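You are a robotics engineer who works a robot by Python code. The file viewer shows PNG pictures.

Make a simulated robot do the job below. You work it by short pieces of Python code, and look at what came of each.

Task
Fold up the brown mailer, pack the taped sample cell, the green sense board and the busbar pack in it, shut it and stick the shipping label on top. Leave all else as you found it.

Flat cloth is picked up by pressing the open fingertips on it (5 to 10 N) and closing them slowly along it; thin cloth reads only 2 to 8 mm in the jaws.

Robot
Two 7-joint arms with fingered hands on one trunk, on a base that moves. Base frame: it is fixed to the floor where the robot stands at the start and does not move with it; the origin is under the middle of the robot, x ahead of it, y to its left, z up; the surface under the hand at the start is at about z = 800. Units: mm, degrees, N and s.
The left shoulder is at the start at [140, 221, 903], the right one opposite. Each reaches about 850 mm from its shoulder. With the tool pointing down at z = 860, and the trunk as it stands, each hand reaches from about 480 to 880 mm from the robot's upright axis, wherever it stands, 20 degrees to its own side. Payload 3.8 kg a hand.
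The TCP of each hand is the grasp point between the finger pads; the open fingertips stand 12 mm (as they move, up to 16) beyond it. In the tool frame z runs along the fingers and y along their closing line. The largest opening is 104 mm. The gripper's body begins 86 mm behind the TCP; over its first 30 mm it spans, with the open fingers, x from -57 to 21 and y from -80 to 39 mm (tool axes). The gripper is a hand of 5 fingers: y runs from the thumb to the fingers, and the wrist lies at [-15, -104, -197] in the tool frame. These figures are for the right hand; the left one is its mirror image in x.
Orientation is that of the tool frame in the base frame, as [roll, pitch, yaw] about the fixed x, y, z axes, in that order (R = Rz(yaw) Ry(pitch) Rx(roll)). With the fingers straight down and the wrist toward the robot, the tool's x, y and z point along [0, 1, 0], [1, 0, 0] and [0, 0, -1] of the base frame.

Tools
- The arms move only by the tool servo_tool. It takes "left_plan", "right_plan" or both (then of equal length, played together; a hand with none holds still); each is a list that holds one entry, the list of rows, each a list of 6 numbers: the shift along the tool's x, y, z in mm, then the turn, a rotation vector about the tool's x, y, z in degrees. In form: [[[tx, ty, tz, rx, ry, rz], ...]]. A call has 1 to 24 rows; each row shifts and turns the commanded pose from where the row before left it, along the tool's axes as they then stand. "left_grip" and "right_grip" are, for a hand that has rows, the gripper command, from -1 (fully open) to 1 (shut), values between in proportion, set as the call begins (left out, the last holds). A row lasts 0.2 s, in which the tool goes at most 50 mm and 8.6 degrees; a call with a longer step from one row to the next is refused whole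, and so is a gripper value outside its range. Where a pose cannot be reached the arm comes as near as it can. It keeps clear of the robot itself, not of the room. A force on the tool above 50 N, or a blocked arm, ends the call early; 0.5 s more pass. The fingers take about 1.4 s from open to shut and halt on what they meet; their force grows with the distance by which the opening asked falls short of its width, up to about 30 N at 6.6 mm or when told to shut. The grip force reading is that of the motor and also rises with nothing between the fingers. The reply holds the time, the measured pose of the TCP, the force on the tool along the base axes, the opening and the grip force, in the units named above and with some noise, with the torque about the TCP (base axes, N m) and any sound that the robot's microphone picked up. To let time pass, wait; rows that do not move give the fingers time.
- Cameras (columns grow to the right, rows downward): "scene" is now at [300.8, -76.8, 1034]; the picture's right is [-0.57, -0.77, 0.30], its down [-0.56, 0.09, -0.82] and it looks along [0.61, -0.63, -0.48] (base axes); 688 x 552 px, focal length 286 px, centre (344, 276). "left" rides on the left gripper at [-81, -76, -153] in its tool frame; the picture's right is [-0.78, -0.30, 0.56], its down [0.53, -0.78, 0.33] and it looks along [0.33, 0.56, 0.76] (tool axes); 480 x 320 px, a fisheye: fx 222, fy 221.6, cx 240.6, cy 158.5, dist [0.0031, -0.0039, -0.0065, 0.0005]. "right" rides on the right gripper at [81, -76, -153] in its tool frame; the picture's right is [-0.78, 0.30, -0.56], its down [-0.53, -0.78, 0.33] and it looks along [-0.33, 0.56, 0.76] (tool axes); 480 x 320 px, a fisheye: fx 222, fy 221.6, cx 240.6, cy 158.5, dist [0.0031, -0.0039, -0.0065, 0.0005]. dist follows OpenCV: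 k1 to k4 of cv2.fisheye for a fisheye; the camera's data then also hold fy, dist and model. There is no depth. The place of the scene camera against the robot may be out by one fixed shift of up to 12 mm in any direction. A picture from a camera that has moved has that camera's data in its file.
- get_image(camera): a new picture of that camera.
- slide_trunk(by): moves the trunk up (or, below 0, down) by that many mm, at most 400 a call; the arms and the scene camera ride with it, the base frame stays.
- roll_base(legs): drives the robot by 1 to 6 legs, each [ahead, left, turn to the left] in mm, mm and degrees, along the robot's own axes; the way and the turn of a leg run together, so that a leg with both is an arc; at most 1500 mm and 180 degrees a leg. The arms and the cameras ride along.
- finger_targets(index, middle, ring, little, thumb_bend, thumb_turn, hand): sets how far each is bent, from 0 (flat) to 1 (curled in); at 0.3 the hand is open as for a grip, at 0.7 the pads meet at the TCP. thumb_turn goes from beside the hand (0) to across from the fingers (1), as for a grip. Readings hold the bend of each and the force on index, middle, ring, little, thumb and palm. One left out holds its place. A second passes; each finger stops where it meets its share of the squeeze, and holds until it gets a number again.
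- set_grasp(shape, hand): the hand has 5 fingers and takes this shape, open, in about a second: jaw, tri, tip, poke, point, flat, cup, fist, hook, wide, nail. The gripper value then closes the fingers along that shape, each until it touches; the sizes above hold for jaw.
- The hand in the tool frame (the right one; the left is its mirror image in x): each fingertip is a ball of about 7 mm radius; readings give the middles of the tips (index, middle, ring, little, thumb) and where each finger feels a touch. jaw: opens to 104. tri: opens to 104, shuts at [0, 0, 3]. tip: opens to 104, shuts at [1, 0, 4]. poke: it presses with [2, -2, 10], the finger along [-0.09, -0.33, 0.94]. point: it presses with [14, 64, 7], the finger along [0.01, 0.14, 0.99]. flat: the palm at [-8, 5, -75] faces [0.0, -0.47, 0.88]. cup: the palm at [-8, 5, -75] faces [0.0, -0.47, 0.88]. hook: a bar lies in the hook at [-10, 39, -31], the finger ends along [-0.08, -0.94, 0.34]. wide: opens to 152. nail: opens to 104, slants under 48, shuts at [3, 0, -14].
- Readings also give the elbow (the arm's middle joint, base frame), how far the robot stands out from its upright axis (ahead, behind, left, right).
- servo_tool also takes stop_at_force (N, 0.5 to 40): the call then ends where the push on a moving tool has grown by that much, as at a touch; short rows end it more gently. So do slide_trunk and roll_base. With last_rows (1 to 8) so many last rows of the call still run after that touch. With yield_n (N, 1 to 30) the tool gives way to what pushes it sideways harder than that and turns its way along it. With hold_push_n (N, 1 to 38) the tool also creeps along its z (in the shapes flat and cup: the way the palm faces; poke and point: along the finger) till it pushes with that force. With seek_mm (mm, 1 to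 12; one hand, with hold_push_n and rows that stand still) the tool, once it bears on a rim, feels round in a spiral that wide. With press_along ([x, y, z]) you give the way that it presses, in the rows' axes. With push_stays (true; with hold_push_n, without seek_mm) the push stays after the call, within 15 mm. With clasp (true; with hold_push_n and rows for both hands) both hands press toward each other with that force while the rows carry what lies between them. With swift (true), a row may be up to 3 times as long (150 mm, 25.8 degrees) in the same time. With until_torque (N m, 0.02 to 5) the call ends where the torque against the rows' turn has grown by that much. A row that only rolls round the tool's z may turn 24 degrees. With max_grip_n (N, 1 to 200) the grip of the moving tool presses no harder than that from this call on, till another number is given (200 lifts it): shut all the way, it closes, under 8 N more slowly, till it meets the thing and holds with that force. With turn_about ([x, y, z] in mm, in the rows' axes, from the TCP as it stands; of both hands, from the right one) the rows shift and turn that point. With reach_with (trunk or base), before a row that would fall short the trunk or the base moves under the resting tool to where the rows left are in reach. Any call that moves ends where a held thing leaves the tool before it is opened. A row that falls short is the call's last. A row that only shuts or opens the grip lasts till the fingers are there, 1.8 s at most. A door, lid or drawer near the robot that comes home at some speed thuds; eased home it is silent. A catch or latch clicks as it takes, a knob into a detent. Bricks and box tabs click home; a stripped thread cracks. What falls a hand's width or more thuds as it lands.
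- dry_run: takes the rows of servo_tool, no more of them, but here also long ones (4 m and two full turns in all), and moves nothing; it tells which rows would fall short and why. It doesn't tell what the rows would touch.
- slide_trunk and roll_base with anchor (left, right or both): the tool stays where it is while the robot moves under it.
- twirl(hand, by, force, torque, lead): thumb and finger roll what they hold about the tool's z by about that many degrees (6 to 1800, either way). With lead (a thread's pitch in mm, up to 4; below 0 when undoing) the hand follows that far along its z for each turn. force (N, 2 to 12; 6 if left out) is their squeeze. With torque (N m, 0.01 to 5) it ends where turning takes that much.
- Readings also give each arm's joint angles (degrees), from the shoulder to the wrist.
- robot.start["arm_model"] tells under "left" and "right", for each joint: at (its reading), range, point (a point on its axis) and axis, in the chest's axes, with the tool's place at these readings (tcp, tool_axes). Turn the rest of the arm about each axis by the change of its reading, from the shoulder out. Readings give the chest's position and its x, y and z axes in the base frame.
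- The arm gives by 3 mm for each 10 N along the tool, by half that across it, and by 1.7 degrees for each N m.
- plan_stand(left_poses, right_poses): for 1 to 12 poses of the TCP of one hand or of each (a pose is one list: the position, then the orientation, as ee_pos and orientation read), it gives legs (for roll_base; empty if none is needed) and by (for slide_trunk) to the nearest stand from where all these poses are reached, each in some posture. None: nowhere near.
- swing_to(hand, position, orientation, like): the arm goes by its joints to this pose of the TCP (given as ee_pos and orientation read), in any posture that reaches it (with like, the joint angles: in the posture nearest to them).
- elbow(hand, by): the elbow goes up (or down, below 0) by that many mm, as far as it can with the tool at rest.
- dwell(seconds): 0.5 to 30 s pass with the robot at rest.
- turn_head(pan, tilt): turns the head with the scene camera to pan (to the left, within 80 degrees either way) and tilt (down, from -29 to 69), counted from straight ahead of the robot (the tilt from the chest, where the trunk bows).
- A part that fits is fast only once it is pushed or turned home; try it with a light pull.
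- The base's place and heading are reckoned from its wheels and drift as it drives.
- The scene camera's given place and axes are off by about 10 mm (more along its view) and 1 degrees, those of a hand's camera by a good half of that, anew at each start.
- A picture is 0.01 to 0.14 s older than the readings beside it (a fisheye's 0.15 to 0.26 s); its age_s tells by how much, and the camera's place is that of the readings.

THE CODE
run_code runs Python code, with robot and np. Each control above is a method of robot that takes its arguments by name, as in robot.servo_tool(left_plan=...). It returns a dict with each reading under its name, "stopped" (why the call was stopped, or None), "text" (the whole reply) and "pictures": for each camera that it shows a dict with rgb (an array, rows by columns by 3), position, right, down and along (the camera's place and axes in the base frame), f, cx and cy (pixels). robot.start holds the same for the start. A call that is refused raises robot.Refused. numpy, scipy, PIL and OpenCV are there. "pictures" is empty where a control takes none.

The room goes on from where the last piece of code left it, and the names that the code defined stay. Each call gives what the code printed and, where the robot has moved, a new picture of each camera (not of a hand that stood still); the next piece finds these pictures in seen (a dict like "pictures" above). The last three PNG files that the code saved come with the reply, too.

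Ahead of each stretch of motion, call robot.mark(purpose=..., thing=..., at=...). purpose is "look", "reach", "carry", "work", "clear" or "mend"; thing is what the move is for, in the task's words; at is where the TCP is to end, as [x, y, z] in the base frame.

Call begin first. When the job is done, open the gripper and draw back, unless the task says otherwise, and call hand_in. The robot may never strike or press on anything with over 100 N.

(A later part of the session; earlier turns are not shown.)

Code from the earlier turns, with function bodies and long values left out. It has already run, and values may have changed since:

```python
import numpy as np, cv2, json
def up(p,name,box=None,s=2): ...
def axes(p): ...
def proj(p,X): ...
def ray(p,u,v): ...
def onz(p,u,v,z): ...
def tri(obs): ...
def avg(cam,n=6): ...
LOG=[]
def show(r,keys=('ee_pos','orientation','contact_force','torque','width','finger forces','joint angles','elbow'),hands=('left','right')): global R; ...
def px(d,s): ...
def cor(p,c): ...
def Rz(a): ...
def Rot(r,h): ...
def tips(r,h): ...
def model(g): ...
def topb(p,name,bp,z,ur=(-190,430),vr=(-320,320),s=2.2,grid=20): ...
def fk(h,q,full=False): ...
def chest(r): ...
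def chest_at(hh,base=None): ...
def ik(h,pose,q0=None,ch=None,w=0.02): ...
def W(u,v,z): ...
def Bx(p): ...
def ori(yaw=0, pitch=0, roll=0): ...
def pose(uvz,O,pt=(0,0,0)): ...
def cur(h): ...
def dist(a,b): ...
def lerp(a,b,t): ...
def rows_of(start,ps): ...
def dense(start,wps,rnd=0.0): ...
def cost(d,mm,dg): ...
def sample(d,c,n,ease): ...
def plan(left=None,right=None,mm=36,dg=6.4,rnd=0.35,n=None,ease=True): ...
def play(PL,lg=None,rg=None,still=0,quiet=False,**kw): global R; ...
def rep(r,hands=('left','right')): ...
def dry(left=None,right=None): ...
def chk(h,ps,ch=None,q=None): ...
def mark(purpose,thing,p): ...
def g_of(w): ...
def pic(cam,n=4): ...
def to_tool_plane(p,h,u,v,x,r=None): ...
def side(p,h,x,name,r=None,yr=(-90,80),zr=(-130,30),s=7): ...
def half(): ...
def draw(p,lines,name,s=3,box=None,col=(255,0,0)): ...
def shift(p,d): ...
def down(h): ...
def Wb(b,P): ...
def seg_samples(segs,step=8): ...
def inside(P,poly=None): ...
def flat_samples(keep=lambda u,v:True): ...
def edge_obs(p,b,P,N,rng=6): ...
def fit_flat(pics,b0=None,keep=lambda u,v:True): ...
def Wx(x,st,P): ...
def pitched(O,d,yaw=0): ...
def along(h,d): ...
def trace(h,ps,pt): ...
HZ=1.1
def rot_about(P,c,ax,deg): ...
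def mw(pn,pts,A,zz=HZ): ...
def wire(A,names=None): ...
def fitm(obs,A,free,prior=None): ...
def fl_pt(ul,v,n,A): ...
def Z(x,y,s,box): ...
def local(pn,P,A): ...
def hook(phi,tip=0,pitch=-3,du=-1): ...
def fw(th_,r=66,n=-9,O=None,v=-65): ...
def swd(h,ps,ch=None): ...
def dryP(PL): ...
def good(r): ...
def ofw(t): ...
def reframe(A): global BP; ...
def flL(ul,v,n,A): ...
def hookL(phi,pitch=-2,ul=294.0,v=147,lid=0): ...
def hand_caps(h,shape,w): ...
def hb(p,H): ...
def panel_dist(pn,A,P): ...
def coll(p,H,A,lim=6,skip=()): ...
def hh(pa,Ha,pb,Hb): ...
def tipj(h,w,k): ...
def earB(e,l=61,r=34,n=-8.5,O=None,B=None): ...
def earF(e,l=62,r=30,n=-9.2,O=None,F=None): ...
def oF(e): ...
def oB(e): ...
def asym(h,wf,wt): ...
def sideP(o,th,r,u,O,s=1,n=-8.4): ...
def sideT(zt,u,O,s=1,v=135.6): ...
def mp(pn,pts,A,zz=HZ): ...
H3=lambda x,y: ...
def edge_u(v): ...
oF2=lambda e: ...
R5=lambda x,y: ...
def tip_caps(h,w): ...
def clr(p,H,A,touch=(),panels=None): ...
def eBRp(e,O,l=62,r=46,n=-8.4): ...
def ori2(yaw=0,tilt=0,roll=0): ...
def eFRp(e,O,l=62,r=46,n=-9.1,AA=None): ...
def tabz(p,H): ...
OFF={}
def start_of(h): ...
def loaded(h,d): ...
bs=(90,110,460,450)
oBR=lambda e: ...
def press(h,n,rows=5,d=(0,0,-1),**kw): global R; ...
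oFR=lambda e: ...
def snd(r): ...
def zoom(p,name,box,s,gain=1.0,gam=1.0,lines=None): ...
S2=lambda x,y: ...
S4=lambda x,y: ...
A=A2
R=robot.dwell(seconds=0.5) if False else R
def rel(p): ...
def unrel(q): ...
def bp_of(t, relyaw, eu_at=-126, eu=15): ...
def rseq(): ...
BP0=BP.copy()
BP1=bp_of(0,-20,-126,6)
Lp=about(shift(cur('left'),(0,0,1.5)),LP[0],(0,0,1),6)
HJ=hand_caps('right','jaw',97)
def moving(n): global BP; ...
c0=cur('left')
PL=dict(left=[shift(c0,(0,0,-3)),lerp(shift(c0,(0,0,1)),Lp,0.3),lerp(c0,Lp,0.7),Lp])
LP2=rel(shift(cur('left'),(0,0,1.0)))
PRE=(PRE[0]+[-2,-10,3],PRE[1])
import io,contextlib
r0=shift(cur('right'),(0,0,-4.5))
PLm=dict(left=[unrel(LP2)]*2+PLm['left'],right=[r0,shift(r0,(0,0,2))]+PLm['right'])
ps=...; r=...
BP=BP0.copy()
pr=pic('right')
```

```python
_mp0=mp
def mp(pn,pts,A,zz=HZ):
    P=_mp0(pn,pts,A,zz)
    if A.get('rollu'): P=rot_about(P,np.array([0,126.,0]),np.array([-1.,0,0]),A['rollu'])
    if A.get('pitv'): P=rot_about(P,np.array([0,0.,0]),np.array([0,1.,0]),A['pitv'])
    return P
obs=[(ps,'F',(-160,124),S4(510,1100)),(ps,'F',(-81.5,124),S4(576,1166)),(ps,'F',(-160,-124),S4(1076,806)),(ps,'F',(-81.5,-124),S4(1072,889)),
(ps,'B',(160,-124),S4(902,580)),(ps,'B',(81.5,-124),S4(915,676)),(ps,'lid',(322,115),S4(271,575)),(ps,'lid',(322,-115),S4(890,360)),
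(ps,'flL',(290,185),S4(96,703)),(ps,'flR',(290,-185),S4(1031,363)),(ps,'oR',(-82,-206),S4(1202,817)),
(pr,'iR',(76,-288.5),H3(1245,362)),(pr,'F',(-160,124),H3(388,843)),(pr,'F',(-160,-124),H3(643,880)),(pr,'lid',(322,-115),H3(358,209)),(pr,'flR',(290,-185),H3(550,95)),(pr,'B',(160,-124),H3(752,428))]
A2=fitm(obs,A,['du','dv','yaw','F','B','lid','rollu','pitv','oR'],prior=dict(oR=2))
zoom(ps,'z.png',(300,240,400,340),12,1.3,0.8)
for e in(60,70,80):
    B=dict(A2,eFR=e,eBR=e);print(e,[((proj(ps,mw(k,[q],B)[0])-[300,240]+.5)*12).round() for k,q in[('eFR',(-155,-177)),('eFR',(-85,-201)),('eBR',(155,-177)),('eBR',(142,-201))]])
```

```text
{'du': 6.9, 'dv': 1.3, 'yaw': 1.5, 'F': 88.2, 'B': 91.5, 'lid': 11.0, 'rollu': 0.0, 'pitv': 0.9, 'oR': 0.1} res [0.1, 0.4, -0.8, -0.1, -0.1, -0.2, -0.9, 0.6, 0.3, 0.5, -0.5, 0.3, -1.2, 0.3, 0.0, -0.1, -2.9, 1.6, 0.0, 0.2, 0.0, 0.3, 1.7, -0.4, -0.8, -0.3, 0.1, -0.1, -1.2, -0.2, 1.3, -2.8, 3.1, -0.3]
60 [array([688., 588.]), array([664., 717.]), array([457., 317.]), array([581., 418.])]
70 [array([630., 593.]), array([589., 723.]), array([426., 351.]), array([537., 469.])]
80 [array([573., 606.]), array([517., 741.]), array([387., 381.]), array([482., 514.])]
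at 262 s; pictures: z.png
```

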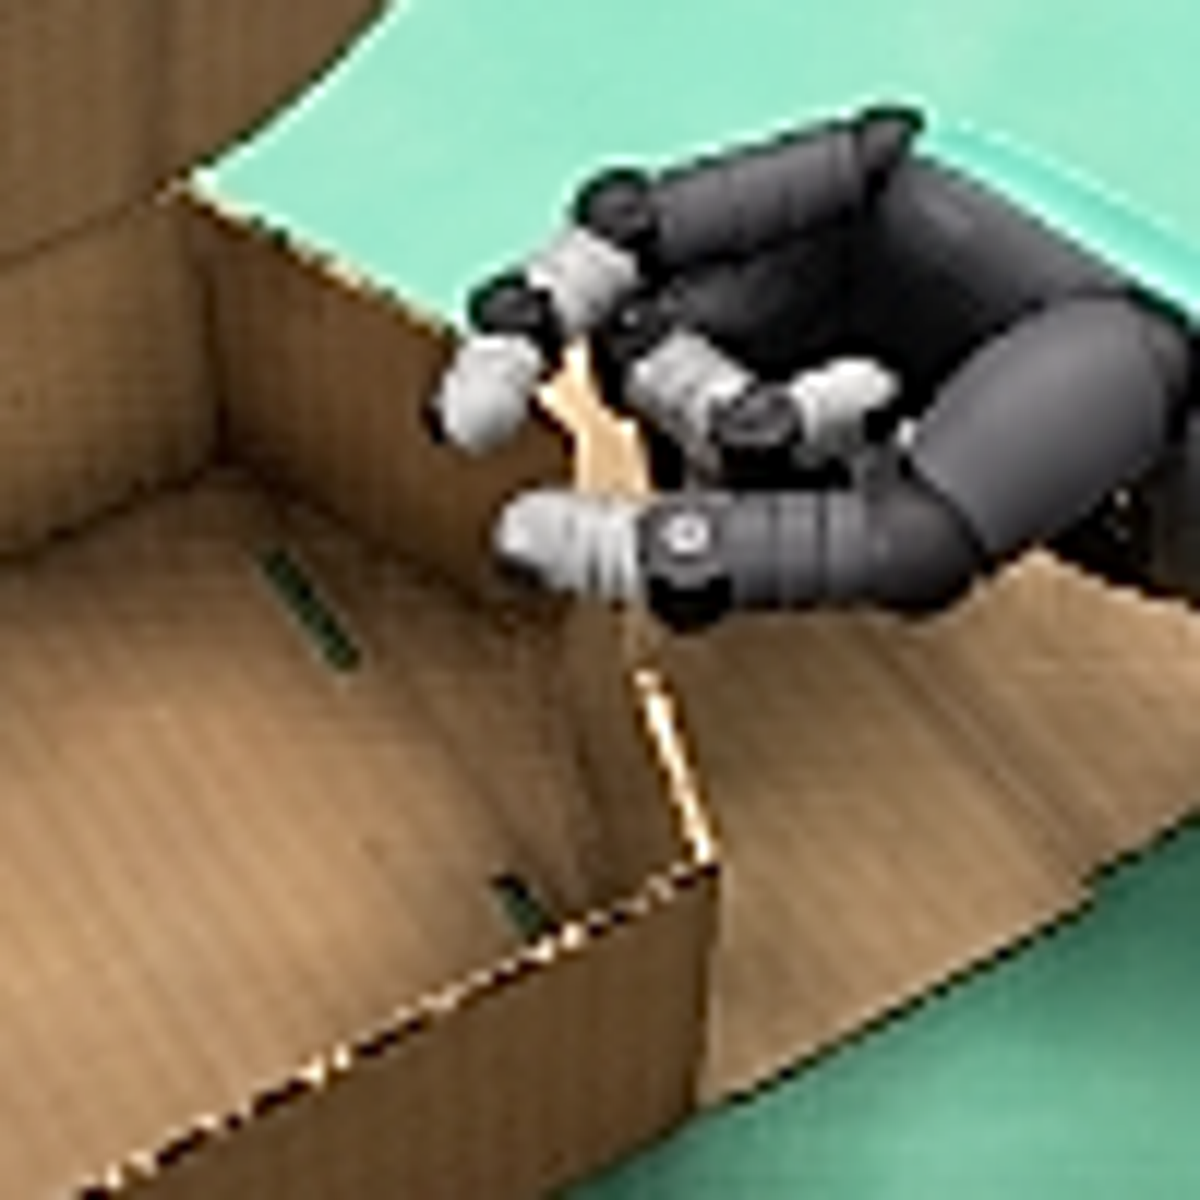

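```python
A=dict(A2,rollu=0,pitv=0,oR=0,eFR=71,eBR=71);reframe(A);BP0=BP.copy();print(BP);rep(R)
def ear_angles(p,H):
    P=hb(p,H);out=[]
    for k in('eFR','eBR'):
        for e in np.arange(175,60,-0.5):
            d=panel_dist(k,dict(A,**{k:e}),P)-H[1]
            if d.min()<0: out.append((k,e,H[2][d.argmin()]));break
        else: out.append((k,None))
    return out
for w in(50,60):
  H=hand_caps('right','jaw',w)
  for v in(-160,-150,-120,-90,-80,-75,-70,-65):
    p=pose((0,v,50),ori2(0,0,68));print(w,v,ear_angles(p,H),coll(p,H,A,10,skip=('eFR','eBR')))
H=hand_caps('right','jaw',104);p=pose((0,-172,56),ori2(0,0,68));print(coll(p,H,A,14));chk('right',[p,pose((0,-72,50),ori2(0,0,68))])
```

```text
[ 241.05 -365.97   22.66]

t 262.0 stopped: stopped in row 6 (right hand): the held thing left the tool; the commanded pose is now the measured one
left uvz [ -9.6 125.7  16.7] F [ 0.5 -0.3  0.8] T [0.01, -0.11, -0.08] w 9.2 ff [14.5, 6.3, 3.0, 1.2, 24.3, 2.7] q [-3, 79, -24, 118, -77, 40, 135] elb [-99. 510. 331.]
   index [-15.4 112.1  14.6] mid [ -0.2 110.7  13. ] thumb [-10.7 129.2  13.9]
right uvz [ -10.9 -133.2   87.3] F [-0.4  0.2  0. ] T [0.0, -0.01, -0.01] w 70.7 ff [0.0, 0.0, 0.1, 0.0, 0.1, 0.0] q [30, 32, -46, 78, 138, -46, -17] elb [-464. -280.  176.]
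   index [   2.5 -135.9   89.1] mid [ -22.1 -190.7   82.4] thumb [ -25.  -132.5   89.3]
  * left_touch [[-6.0, 9.7, 3.2], [10.0, 8.9, 1.8], [27.0, 9.4, -1.5], [42.2, 9.1, -13.2], [0.1, 0.0, 2.3]]
  * left joints allow a turn about the tool's z of [320.0, -20.0]
  * right joints allow a turn about the tool's z of [140.0, -60.0]
  * stops so far 1, the hardest at 56 N
  * stopped in row 6 (right hand) the held thing left the tool; the commanded pose is now the measured one
50 -160 [('eFR', np.float64(64.5), np.str_('thumbT')), ('eBR', np.float64(66.0), np.str_('indexT'))] oR-little:10 oR-littleT:6 table-littleT:8
50 -150 [('eFR', np.float64(74.0), np.str_('thumbT')), ('eBR', np.float64(76.5), np.str_('indexT'))] oR-little:10 oR-littleT:6 table-littleT:8
50 -120 [('eFR', np.float64(107.5), np.str_('thumbT')), ('eBR', np.float64(111.0), np.str_('indexT'))] oR-little:10 oR-littleT:6 table-littleT:8
50 -90 [('eFR', np.float64(134.0), np.str_('thumbT')), ('eBR', np.float64(137.0), np.str_('indexT'))] base-littleT:6 oR-little:10 oR-littleT:8 table-littleT:8
50 -80 [('eFR', np.float64(140.0), np.str_('thumbT')), ('eBR', np.float64(142.5), np.str_('indexT'))] base-little:10 base-littleT:6 table-littleT:8
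50 -75 [('eFR', np.float64(142.5), np.str_('thumbT')), ('eBR', np.float64(145.0), np.str_('indexT'))] base-little:10 base-littleT:6 table-littleT:8
50 -70 [('eFR', np.float64(145.0), np.str_('thumbT')), ('eBR', np.float64(147.0), np.str_('indexT'))] base-little:10 base-littleT:6 table-littleT:8
50 -65 [('eFR', np.float64(147.0), np.str_('thumbT')), ('eBR', np.float64(148.5), np.str_('indexT'))] base-little:10 base-littleT:6 table-littleT:8
60 -160 [('eFR', np.float64(62.5), np.str_('thumbT')), ('eBR', np.float64(64.0), np.str_('indexT'))] oR-littleT:6 table-littleT:8
60 -150 [('eFR', np.float64(72.5), np.str_('thumbT')), ('eBR', np.float64(75.0), np.str_('indexT'))] oR-littleT:6 table-littleT:8
60 -120 [('eFR', np.float64(109.0), np.str_('thumbT')), ('eBR', np.float64(113.5), np.str_('indexT'))] oR-littleT:6 table-littleT:8
60 -90 [('eFR', np.float64(137.5), np.str_('thumbT')), ('eBR', np.float64(140.5), np.str_('indexT'))] base-littleT:6 oR-littleT:8 table-littleT:8
60 -80 [('eFR', np.float64(143.5), np.str_('thumbT')), ('eBR', np.float64(146.0), np.str_('indexT'))] base-littleT:6 table-littleT:8
60 -75 [('eFR', np.float64(146.0), np.str_('thumbT')), ('eBR', np.float64(148.5), np.str_('indexT'))] base-littleT:6 table-littleT:8
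60 -70 [('eFR', np.float64(148.0), np.str_('thumbT')), ('eBR', np.float64(150.5), np.str_('indexT'))] base-littleT:6 table-littleT:8
60 -65 [('eFR', np.float64(150.0), np.str_('thumbT')), ('eBR', np.float64(152.0), np.str_('indexT'))] base-littleT:6 table-littleT:8
oR-littleT:12 aR-littleT:13
right err 0.0 [ 44.  30. -53.  65. 127. -56. -18.] elb [-415. -300.  208.] wr [-104. -361.  116.]
right err 0.0 [ 40.  29. -59.  79. 121. -42. -10.] elb [-423. -286.  191.] wr [-104. -261.  110.]
at 262 s; pictures: none, as the robot has not moved
```

```python
OE=ori2(0,0,68)
p1=pose((-2,-174,57),OE);p2=pose((-2,-75,52),OE)
PL=plan(right=[lerp(shift(cur('right'),(4,-34,-2)),(shift(cur('right'),(4,-34,-2))[0],OE),0.5),p1],mm=22,dg=5)
if dryP(PL):
    mark('reach','brown mailer',p1);r=play(PL)
    if not r['stopped']:
        R=robot.set_grasp(shape='jaw',hand='right');LOG.append(R);rep(R,['right'])
        mark('work','brown mailer',p2)
        c=cur('right');PL=dict(right=[lerp(c,p2,t) for t in(0.03,0.08,0.15,0.25,0.37,0.5,0.63,0.75,0.86,0.95,1.0)])
        r=play(PL,rg=g_of(58),still=2);rep(r,['left'])
        ps=pic('scene');draw(ps,wire(dict(A,eFR=146,eBR=146)),'w.png',4,bs)
```

```text
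5 rows; every row is in reach
right shoulder-wrist 524 553; 
right err [3.3 0.5]; 
t 264.1 stopped: None
right uvz [  -4.5 -173.3   55. ] F [0.1 0.5 0.2] T [0.0, 0.01, -0.01] w 68.9 ff [0.1, 0.0, 0.0, 0.0, 0.1, 0.0] q [43, 31, -52, 66, 126, -56, -17] elb [-419. -301.  206.]
   index [  18.7 -173.5   57.4] mid [  -8.6 -231.7   68.5] thumb [ -28.1 -172.5   55.6]
  * left_touch [[-5.5, 9.6, 3.1], [9.1, 9.3, 2.3], [26.9, 9.3, -1.2], [42.7, 9.2, -13.4], [-0.4, 0.1, 1.9]]
  * right joints allow a turn about the tool's z of [120.0, -40.0]
  * stops so far 1, the hardest at 56 N

t 265.0 stopped: None
right uvz [  -4.5 -173.3   55. ] F [-0.7 -0.6 -0.1] T [0.03, -0.01, 0.0] w 96.4 ff [0.1, 0.1, 0.0, 0.0, 0.0, 0.1] q [43, 31, -52, 66, 126, -56, -18] elb [-419. -301.  206.]
   index [  51.1 -168.7   58.8] mid [  48.2 -173.4   41.4] thumb [ -62.6 -171.2   53.7]
  * left_touch [[-6.1, 10.5, 2.4], [10.0, 9.9, 2.8], [27.1, 8.7, -0.7], [42.1, 9.9, -13.2], [-0.2, 0.4, 2.5]]
  * stops so far 1, the hardest at 56 N
right err [1.  0.4]; 
t 268.2 stopped: None
right uvz [ -2.5 -74.2  51.6] F [ 0.2 -0.5 -0.2] T [-0.01, 0.02, 0.01] w 54.7 ff [0.4, 0.0, 0.1, 0.0, 0.6, 0.0] q [40, 30, -59, 79, 120, -42, -9] elb [-425. -286.  193.]
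   index [ 31.  -68.5  56.2] mid [ 32.5 -75.   40. ] thumb [-36.7 -71.6  50.2]
  * left_mean force [-0.25, 0.14, 0.15]
  * left_touch [[-5.4, 9.1, 3.1], [10.9, 9.5, 1.9], [25.9, 7.7, -1.0], [42.2, 7.9, -12.2], [-0.3, -0.2, 1.7]]
  * right_mean force [0.3, -0.4, 0.09]
  * right_touch [[10.3, 41.7, 5.2], None, None, None, [3.8, -43.0, 4.8]]
  * right joints allow a turn about the tool's z of [140.0, -60.0]
  * stops so far 1, the hardest at 56 N

t 268.2 stopped: None
left uvz [ -9.8 125.4  16.3] F [-0.3 -1.  -0.3] T [0.04, -0.08, -0.1] w 9.1 ff [13.5, 7.2, 3.9, 0.9, 25.2, 1.9] q [-3, 79, -24, 118, -77, 40, 135] elb [-100.  507.  330.]
   index [-15.6 111.9  14.2] mid [  0.8 111.8  12.9] thumb [ -9.8 130.3  13.7]
  * left_mean force [-0.25, 0.14, 0.15]
  * left_touch [[-5.4, 9.1, 3.1], [10.9, 9.5, 1.9], [25.9, 7.7, -1.0], [42.2, 7.9, -12.2], [-0.3, -0.2, 1.7]]
  * right_mean force [0.3, -0.4, 0.09]
  * right_touch [[10.3, 41.7, 5.2], None, None, None, [3.8, -43.0, 4.8]]
  * right joints allow a turn about the tool's z of [140.0, -60.0]
  * stops so far 1, the hardest at 56 N
at 268 s; pictures: scene, right, w.png
```

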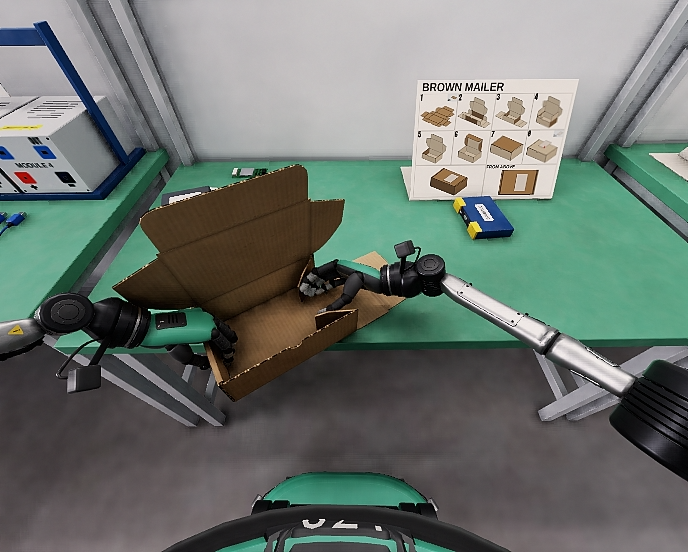

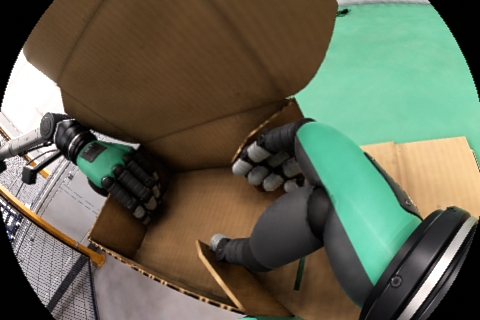

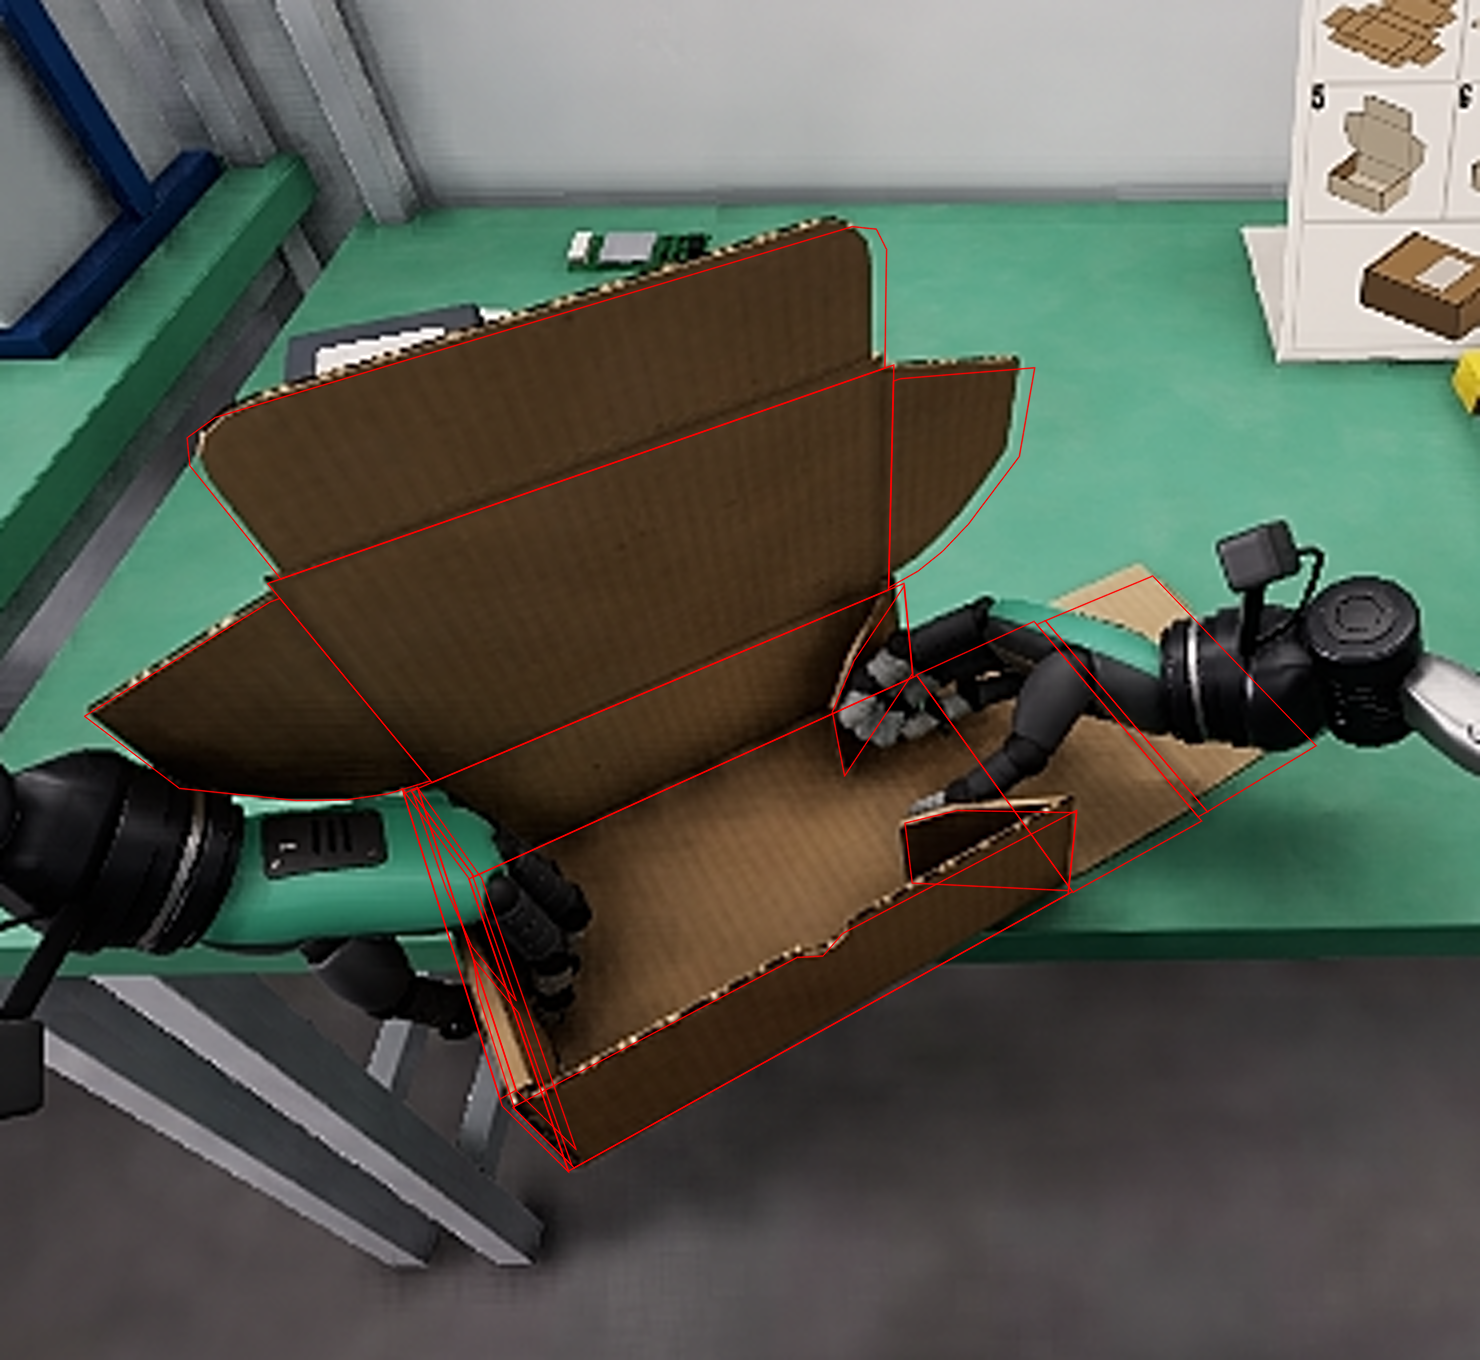

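```python
c=cur('right');p3=pose((0,-165,56),OE)
mark('work','brown mailer',p3)
PL=dict(right=[c]*6+[lerp(c,p3,t) for t in(0.04,0.1,0.17,0.25,0.34,0.43,0.52,0.62,0.73,0.86,1.0)])
r=play(PL)
ps=pic('scene');pr=pic('right');draw(ps,wire(dict(A,eFR=85,eBR=85)),'w.png',4,bs);zoom(ps,'z.png',bs,4,1.3,0.8);draw(pr,wire(dict(A,eFR=85,eBR=85)),'r.png',3)
```

```text
right err [18.7  0.2]; 
t 272.1 stopped: stopped in row 17 (right hand): the held thing left the tool; the commanded pose is now the measured one
right uvz [  -0.6 -146.3   55.8] F [ 0.8 -0.7  0.4] T [-0.02, -0.04, 0.0] w 56.9 ff [0.0, 0.0, 0.0, 0.0, 0.0, 0.0] q [42, 31, -55, 70, 126, -52, -16] elb [-418. -300.  204.]
   index [  35.7 -140.2   60.5] mid [  36.  -146.2   44.2] thumb [ -37.1 -143.8   54.3]
  * left_touch [[-5.6, 10.3, 2.6], [10.8, 8.4, 2.8], [25.0, 7.8, -0.9], None, [0.0, -0.3, 2.5]]
  * right joints allow a turn about the tool's z of [130.0, -40.0]
  * stops so far 1, the hardest at 56 N
  * stopped in row 17 (right hand) the held thing left the tool; the commanded pose is now the measured one
at 272 s; pictures: scene, right, w.png, z.png, r.png
```

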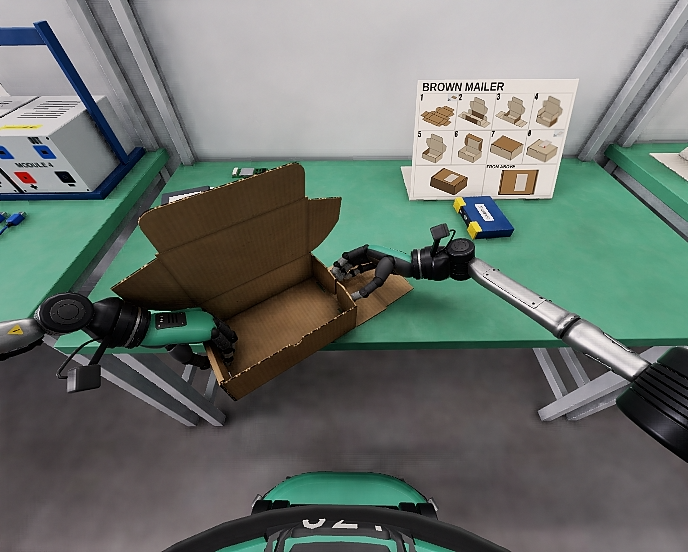

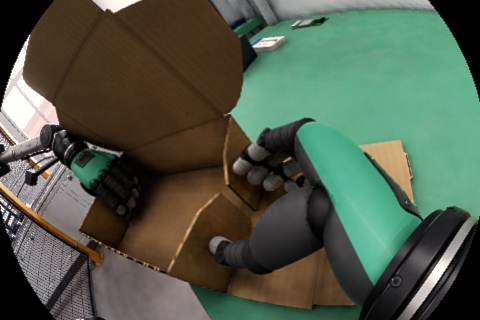

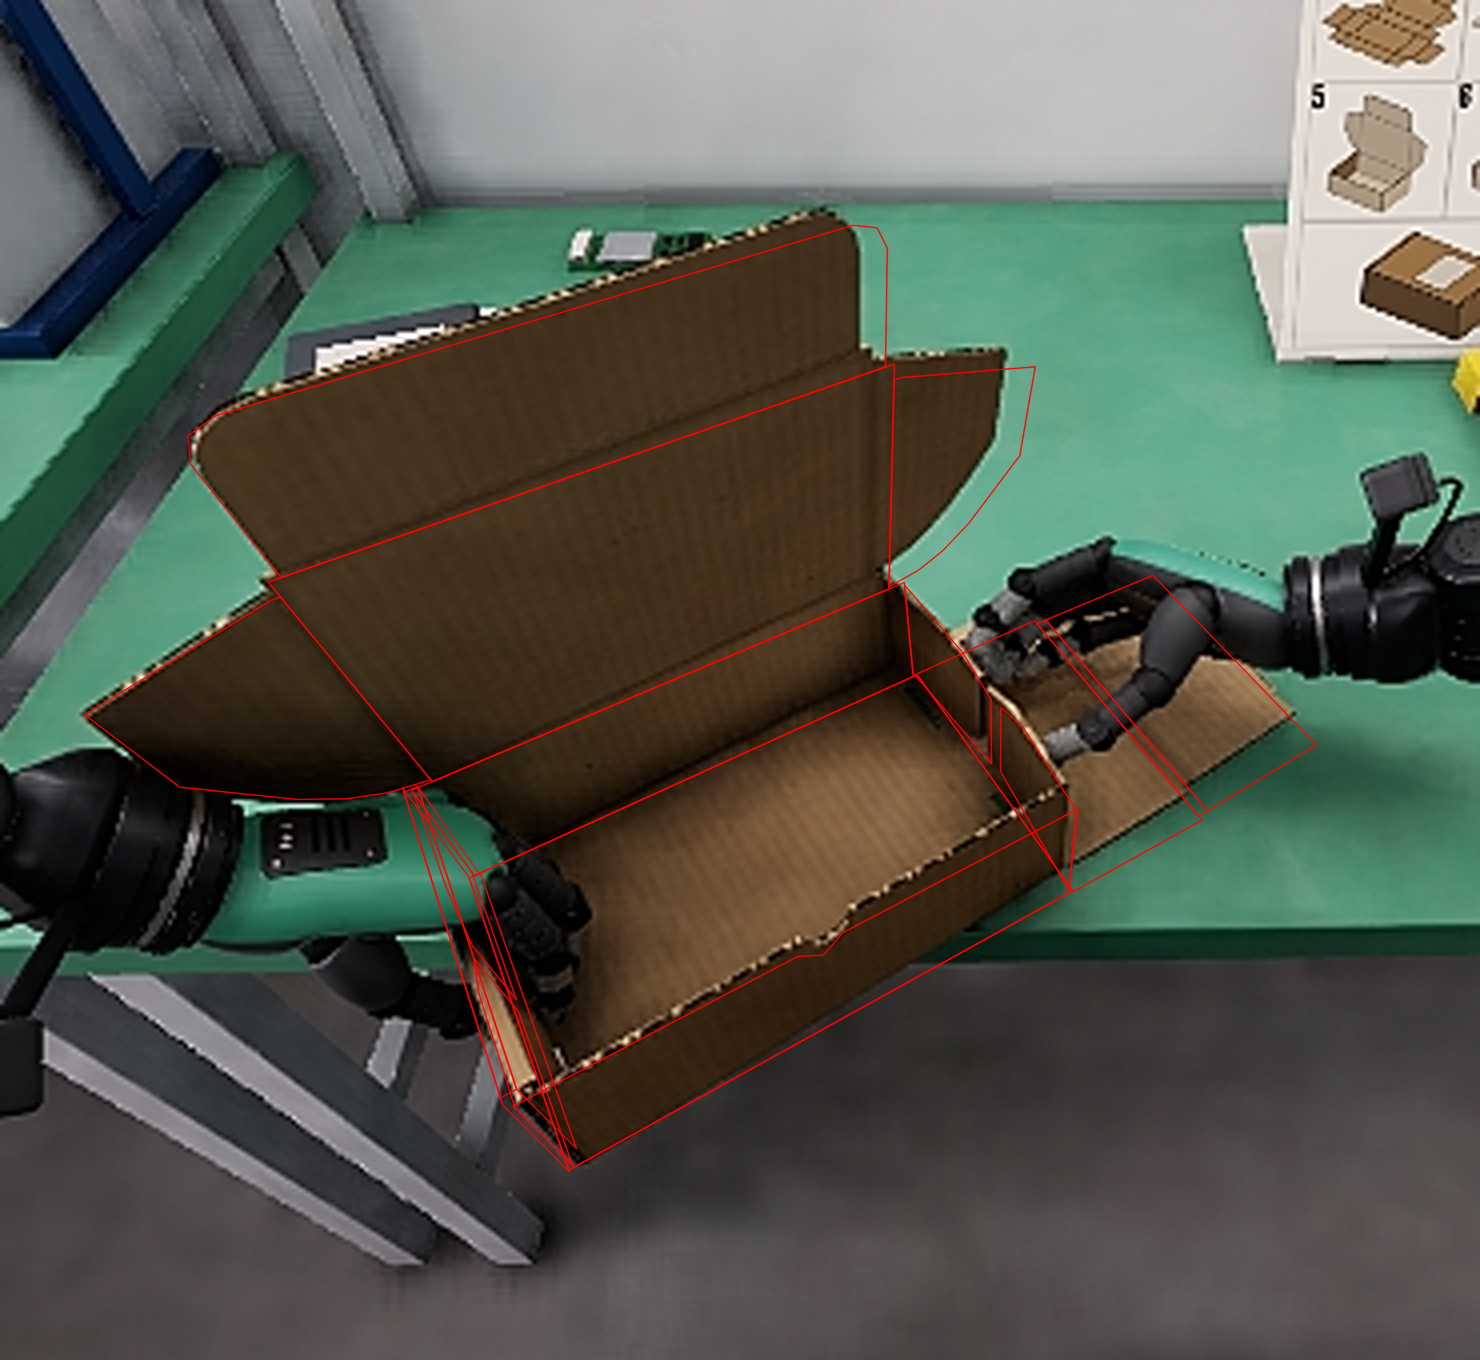

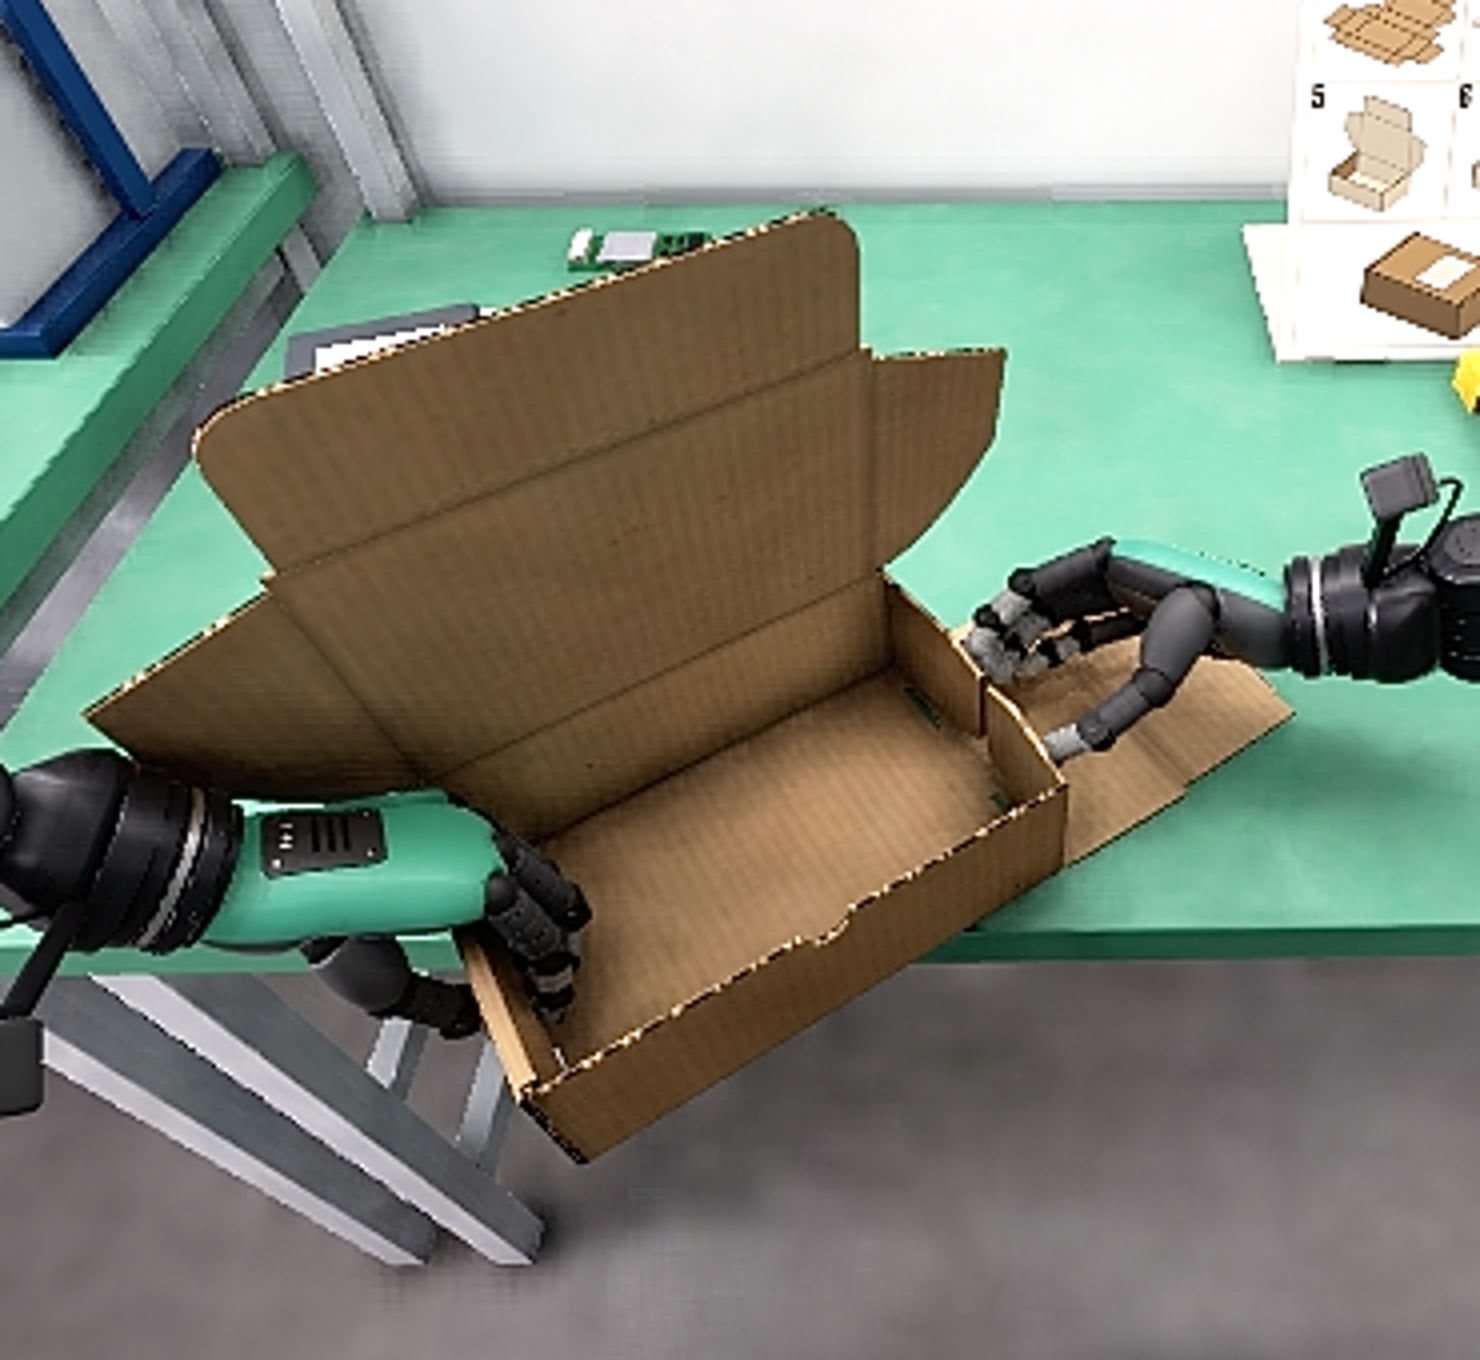

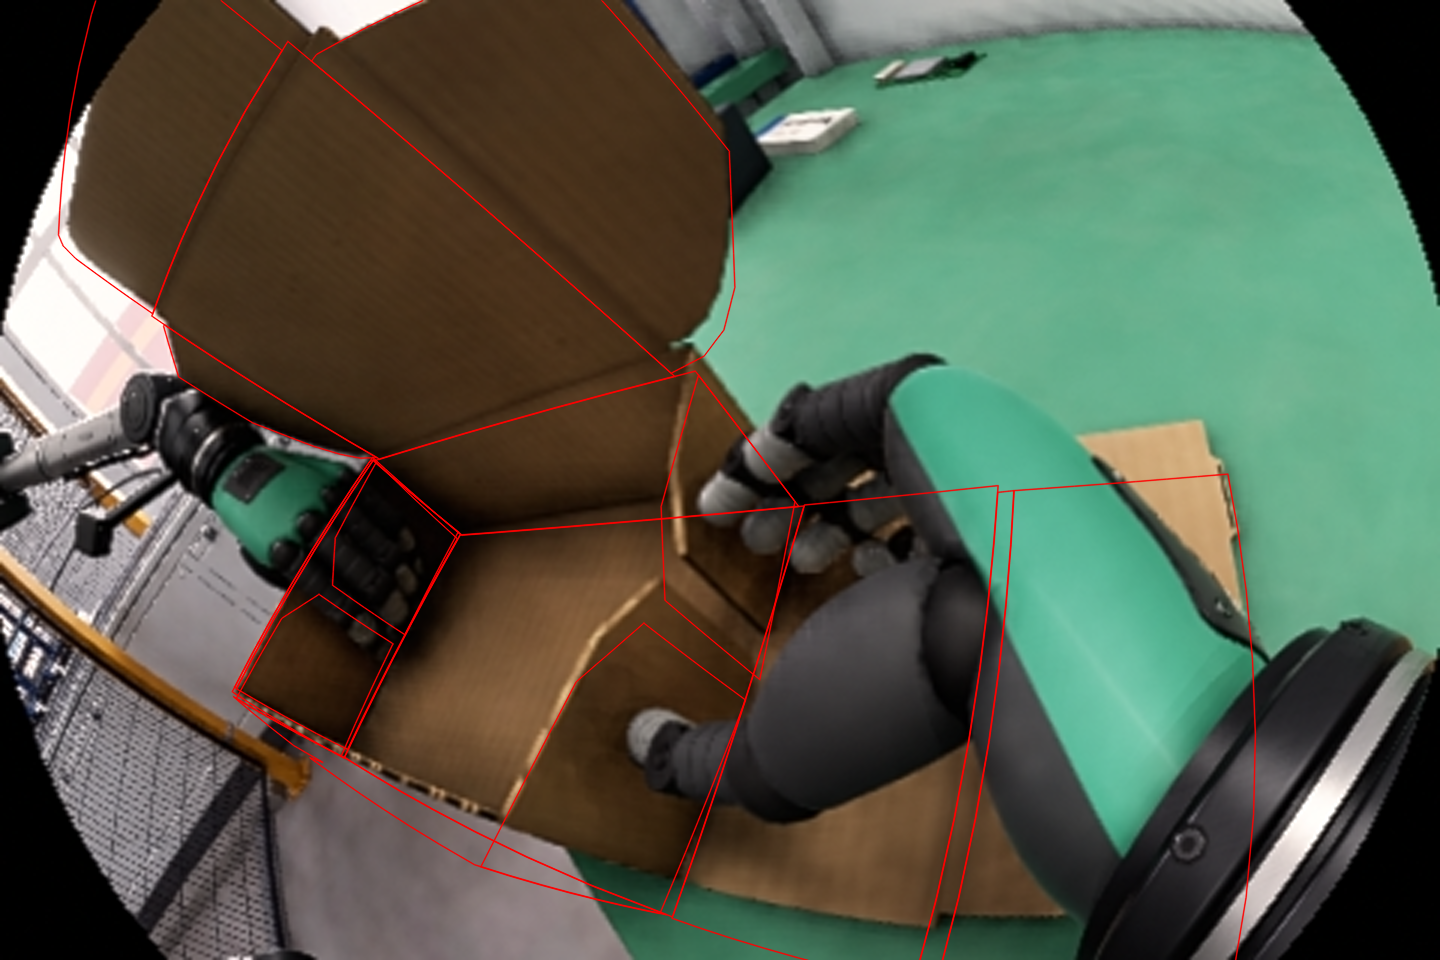

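```python
obs=[(ps,'F',(-160,124),S4(518,1098)),(ps,'F',(-81.5,124),S4(584,1163)),(ps,'F',(-160,-124),S4(1064,784)),(ps,'F',(-81.5,-124),S4(1062,868)),
(ps,'B',(160,-124),S4(882,569)),(ps,'B',(81.5,-124),S4(894,664)),(ps,'lid',(322,115),S4(260,579)),(ps,'lid',(322,-115),S4(868,350)),
(ps,'flR',(290,-185),S4(1004,351)),(ps,'iR',(-76,-288.5),S4(1293,712)),
(pr,'iR',(76,-288.5),H3(1202,422)),(pr,'F',(-160,124),H3(238,692)),(pr,'F',(-160,-124),H3(503,818)),(pr,'lid',(322,-115),H3(322,28)),(pr,'B',(160,-124),H3(688,345)),(pr,'eFR',(-155,-177),H3(597,640)),(pr,'eBR',(142,-201),H3(682,552)),(ps,'eFR',(-155,-177),S4(1020,715)),(ps,'eBR',(142,-201),S4(981,680))]
A=fitm(obs,A,['du','dv','yaw','F','B','lid','eFR','eBR']);reframe(A);BP0=BP.copy();print(BP);rep(R,['left'])
LP2=rel(shift(cur('left'),(0,0,0.5)));RP0=rel(cur('right'))
BP1=bp_of(0,-22,-126,9)
def moving(n):
    global BP
    Ls=[];Rs=[];k0=1
    key=[RP0,lerp((RP0[0]+[-8,-90,28],RP0[1]),(RP0[0]+[-8,-90,28],PRE[1]),0.25),lerp((RP0[0]+[-20,-205,25],RP0[1]),(RP0[0]+[-20,-205,25],PRE[1]),0.7),PRE]
    d=dense(key[0],key[1:],0.4);c=cost(d,24,6.0);Rr=sample(d,c,n,True)
    for i in range(n):
        t=np.clip((i+1-k0)/(n-k0-2),0,1);s=t*t*(3-2*t)*0.6+t*0.4
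        BP=BP0+(BP1-BP0)*s;Ls.append(unrel(LP2));Rs.append(unrel(Rr[i]))
        print(i,Bx(Rs[-1][0]).round(),coll(Rs[-1],HJ,A,18))
    BP=BP0.copy();return dict(left=Ls,right=Rs)
PLm=moving(22)
for h in PLm: print(h,np.round(np.max([dist(a,b) for a,b in zip(PLm[h][:-1],PLm[h][1:])],0),1))
dryP(PLm);chk('left',[PLm['left'][-1]])
```

```text
{'du': 6.8, 'dv': 1.1, 'yaw': 3.0, 'F': 88.4, 'B': 90.4, 'lid': 11.9, 'eFR': 84.4, 'eBR': 82.9} res [0.9, 0.4, -0.6, -0.4, 0.5, -0.0, -0.9, 0.4, -0.1, -0.0, -0.1, 0.2, -1.2, 0.4, 0.3, -0.6, 0.4, -0.7, 0.0, 0.9, 0.2, 1.5, -1.1, 1.5, -0.3, 0.1, -0.5, -0.2, 2.7, 0.3, 0.5, -1.7, 0.2, 0.3, -2.7, -2.0, -1.0, -1.0]
[ 246.88 -362.36   25.65]

t 272.1 stopped: stopped in row 17 (right hand): the held thing left the tool; the commanded pose is now the measured one
left uvz [ -9.9 125.3  16.3] F [-1.2  0.1  0.4] T [-0.01, -0.07, 0.0] w 9.2 ff [14.7, 7.0, 3.4, 0.1, 24.9, 0.8] q [-3, 79, -24, 118, -77, 40, 135] elb [-80. 510. 330.]
   index [-16.4 112.1  14.3] mid [ -0.1 111.2  12.9] thumb [-10.6 128.6  13.3]
  * left_touch [[-5.6, 10.3, 2.6], [10.8, 8.4, 2.8], [25.0, 7.8, -0.9], None, [0.0, -0.3, 2.5]]
  * right joints allow a turn about the tool's z of [130.0, -40.0]
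  * stops so far 1, the hardest at 56 N
  * stopped in row 17 (right hand) the held thing left the tool; the commanded pose is now the measured one
0 [ -16. -158.   59.] eBR-indexT:16
1 [ -17. -169.   63.] 
2 [ -18. -181.   67.] 
3 [ -19. -194.   71.] 
4 [ -21. -209.   75.] 
5 [ -22. -224.   78.] 
6 [ -23. -240.   81.] 
7 [ -25. -255.   82.] 
8 [ -27. -271.   83.] 
9 [ -28. -287.   83.] 
10 [ -30. -302.   82.] 
11 [ -31. -318.   81.] 
12 [ -33. -331.   77.] 
13 [ -34. -342.   69.] 
14 [ -35. -350.   58.] 
15 [ -35. -355.   43.] 
16 [ -35. -357.   27.] 
17 [ -35. -358.   12.] 
18 [ -35. -360.   -2.] 
19 [ -35. -361.  -14.] 
20 [ -35. -362.  -26.] 
21 [ -35. -363.  -38.] 
left [11.3  3.8]
right [30.8  5. ]
22 rows; every row is in reach
left shoulder-wrist 370 552; right shoulder-wrist 471 547; 
left err 0.0 [ 52.  28. -51.  66. -88.  96.  96.] elb [-15. 265. 233.] wr [164.  -9. 200.]
at 272 s; pictures: scene
```

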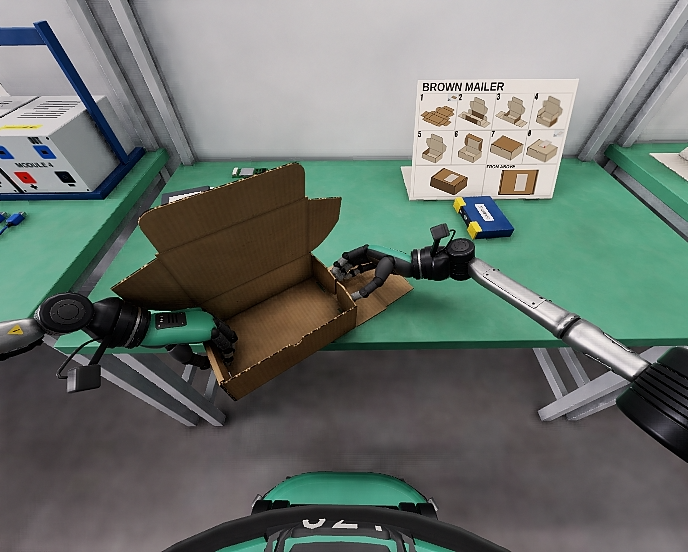

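```python
mark('carry','brown mailer',PLm['left'][-1])
r=play(PLm,rg=g_of(97));snd(r)
if not r['stopped']: BP=BP1.copy()
rep(r)
b2=(200,130,560,470)
def S2(x,y,b=None,s=4):
    b=b or b2;return np.array([(x+.5)/s-.5+b[0],(y+.5)/s-.5+b[1]])
ps=pic('scene');pr=pic('right');draw(ps,wire(A),'w.png',4,b2);draw(pr,wire(A),'r.png',3)
```

```text
left err [1.5 0.3]; right err [1.4 0.2]; 
t 276.9 stopped: None
left uvz [ 35.9 -23.7  15.5] F [ 0.2 -0.8  0.5] T [0.02, 0.02, -0.01] w 8.8 ff [15.2, 6.9, 3.3, 0.0, 25.5, 0.0] q [52, 28, -49, 66, -89, 97, 96] elb [-19. 262. 230.]
   index [ 21.3 -26.   13.4] mid [ 30.9 -39.6  12.4] thumb [ 39.5 -21.5  13.6]
right uvz [-380.2 -280.4  -38. ] F [-0.8  0.   1. ] T [0.05, -0.01, 0.0] w 96.9 ff [0.0, 0.0, 0.1, 0.1, 0.0, 0.1] q [-29, 29, 21, 81, 134, -84, -119] elb [-695. -127.  180.]
   index [-349.3 -260.4    2.2] mid [-341.2 -276.2    3.9] thumb [-409.9 -292.1  -83.8]
  * left_touch [[-6.2, 10.4, 2.4], [11.1, 7.1, 0.8], [26.3, 5.7, -2.2], None, [0.3, -0.5, 2.3]]
  * left joints allow a turn about the tool's z of [280.0, -90.0]
  * right joints allow a turn about the tool's z of [100.0, -80.0]
  * stops so far 1, the hardest at 56 N
SOUND: []

t 276.9 stopped: None
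left uvz [ -9.2 125.   15.5] F [ 0.7 -0.3  0.5] T [0.02, 0.02, -0.01] w 8.8 ff [15.2, 6.9, 3.3, 0.0, 25.5, 0.0] q [52, 28, -49, 66, -89, 97, 96] elb [-276.  242.  230.]
   index [-15.6 111.7  13.4] mid [  1.  111.9  12.4] thumb [ -9.1 129.2  13.6]
right uvz [ -33.3 -363.4  -38. ] F [-0.5 -0.6  1. ] T [0.05, -0.01, 0.0] w 96.9 ff [0.0, 0.0, 0.1, 0.1, 0.0, 0.1] q [-29, 29, 21, 81, 134, -84, -119] elb [-337. -536.  180.]
   index [ -32.3 -326.5    2.2] mid [ -14.6 -328.8    3.9] thumb [ -40.4 -394.4  -83.8]
  * left_touch [[-6.2, 10.4, 2.4], [11.1, 7.1, 0.8], [26.3, 5.7, -2.2], None, [0.3, -0.5, 2.3]]
  * left joints allow a turn about the tool's z of [280.0, -90.0]
  * right joints allow a turn about the tool's z of [100.0, -80.0]
  * stops so far 1, the hardest at 56 N
at 277 s; pictures: scene, right, left, w.png, r.png
```

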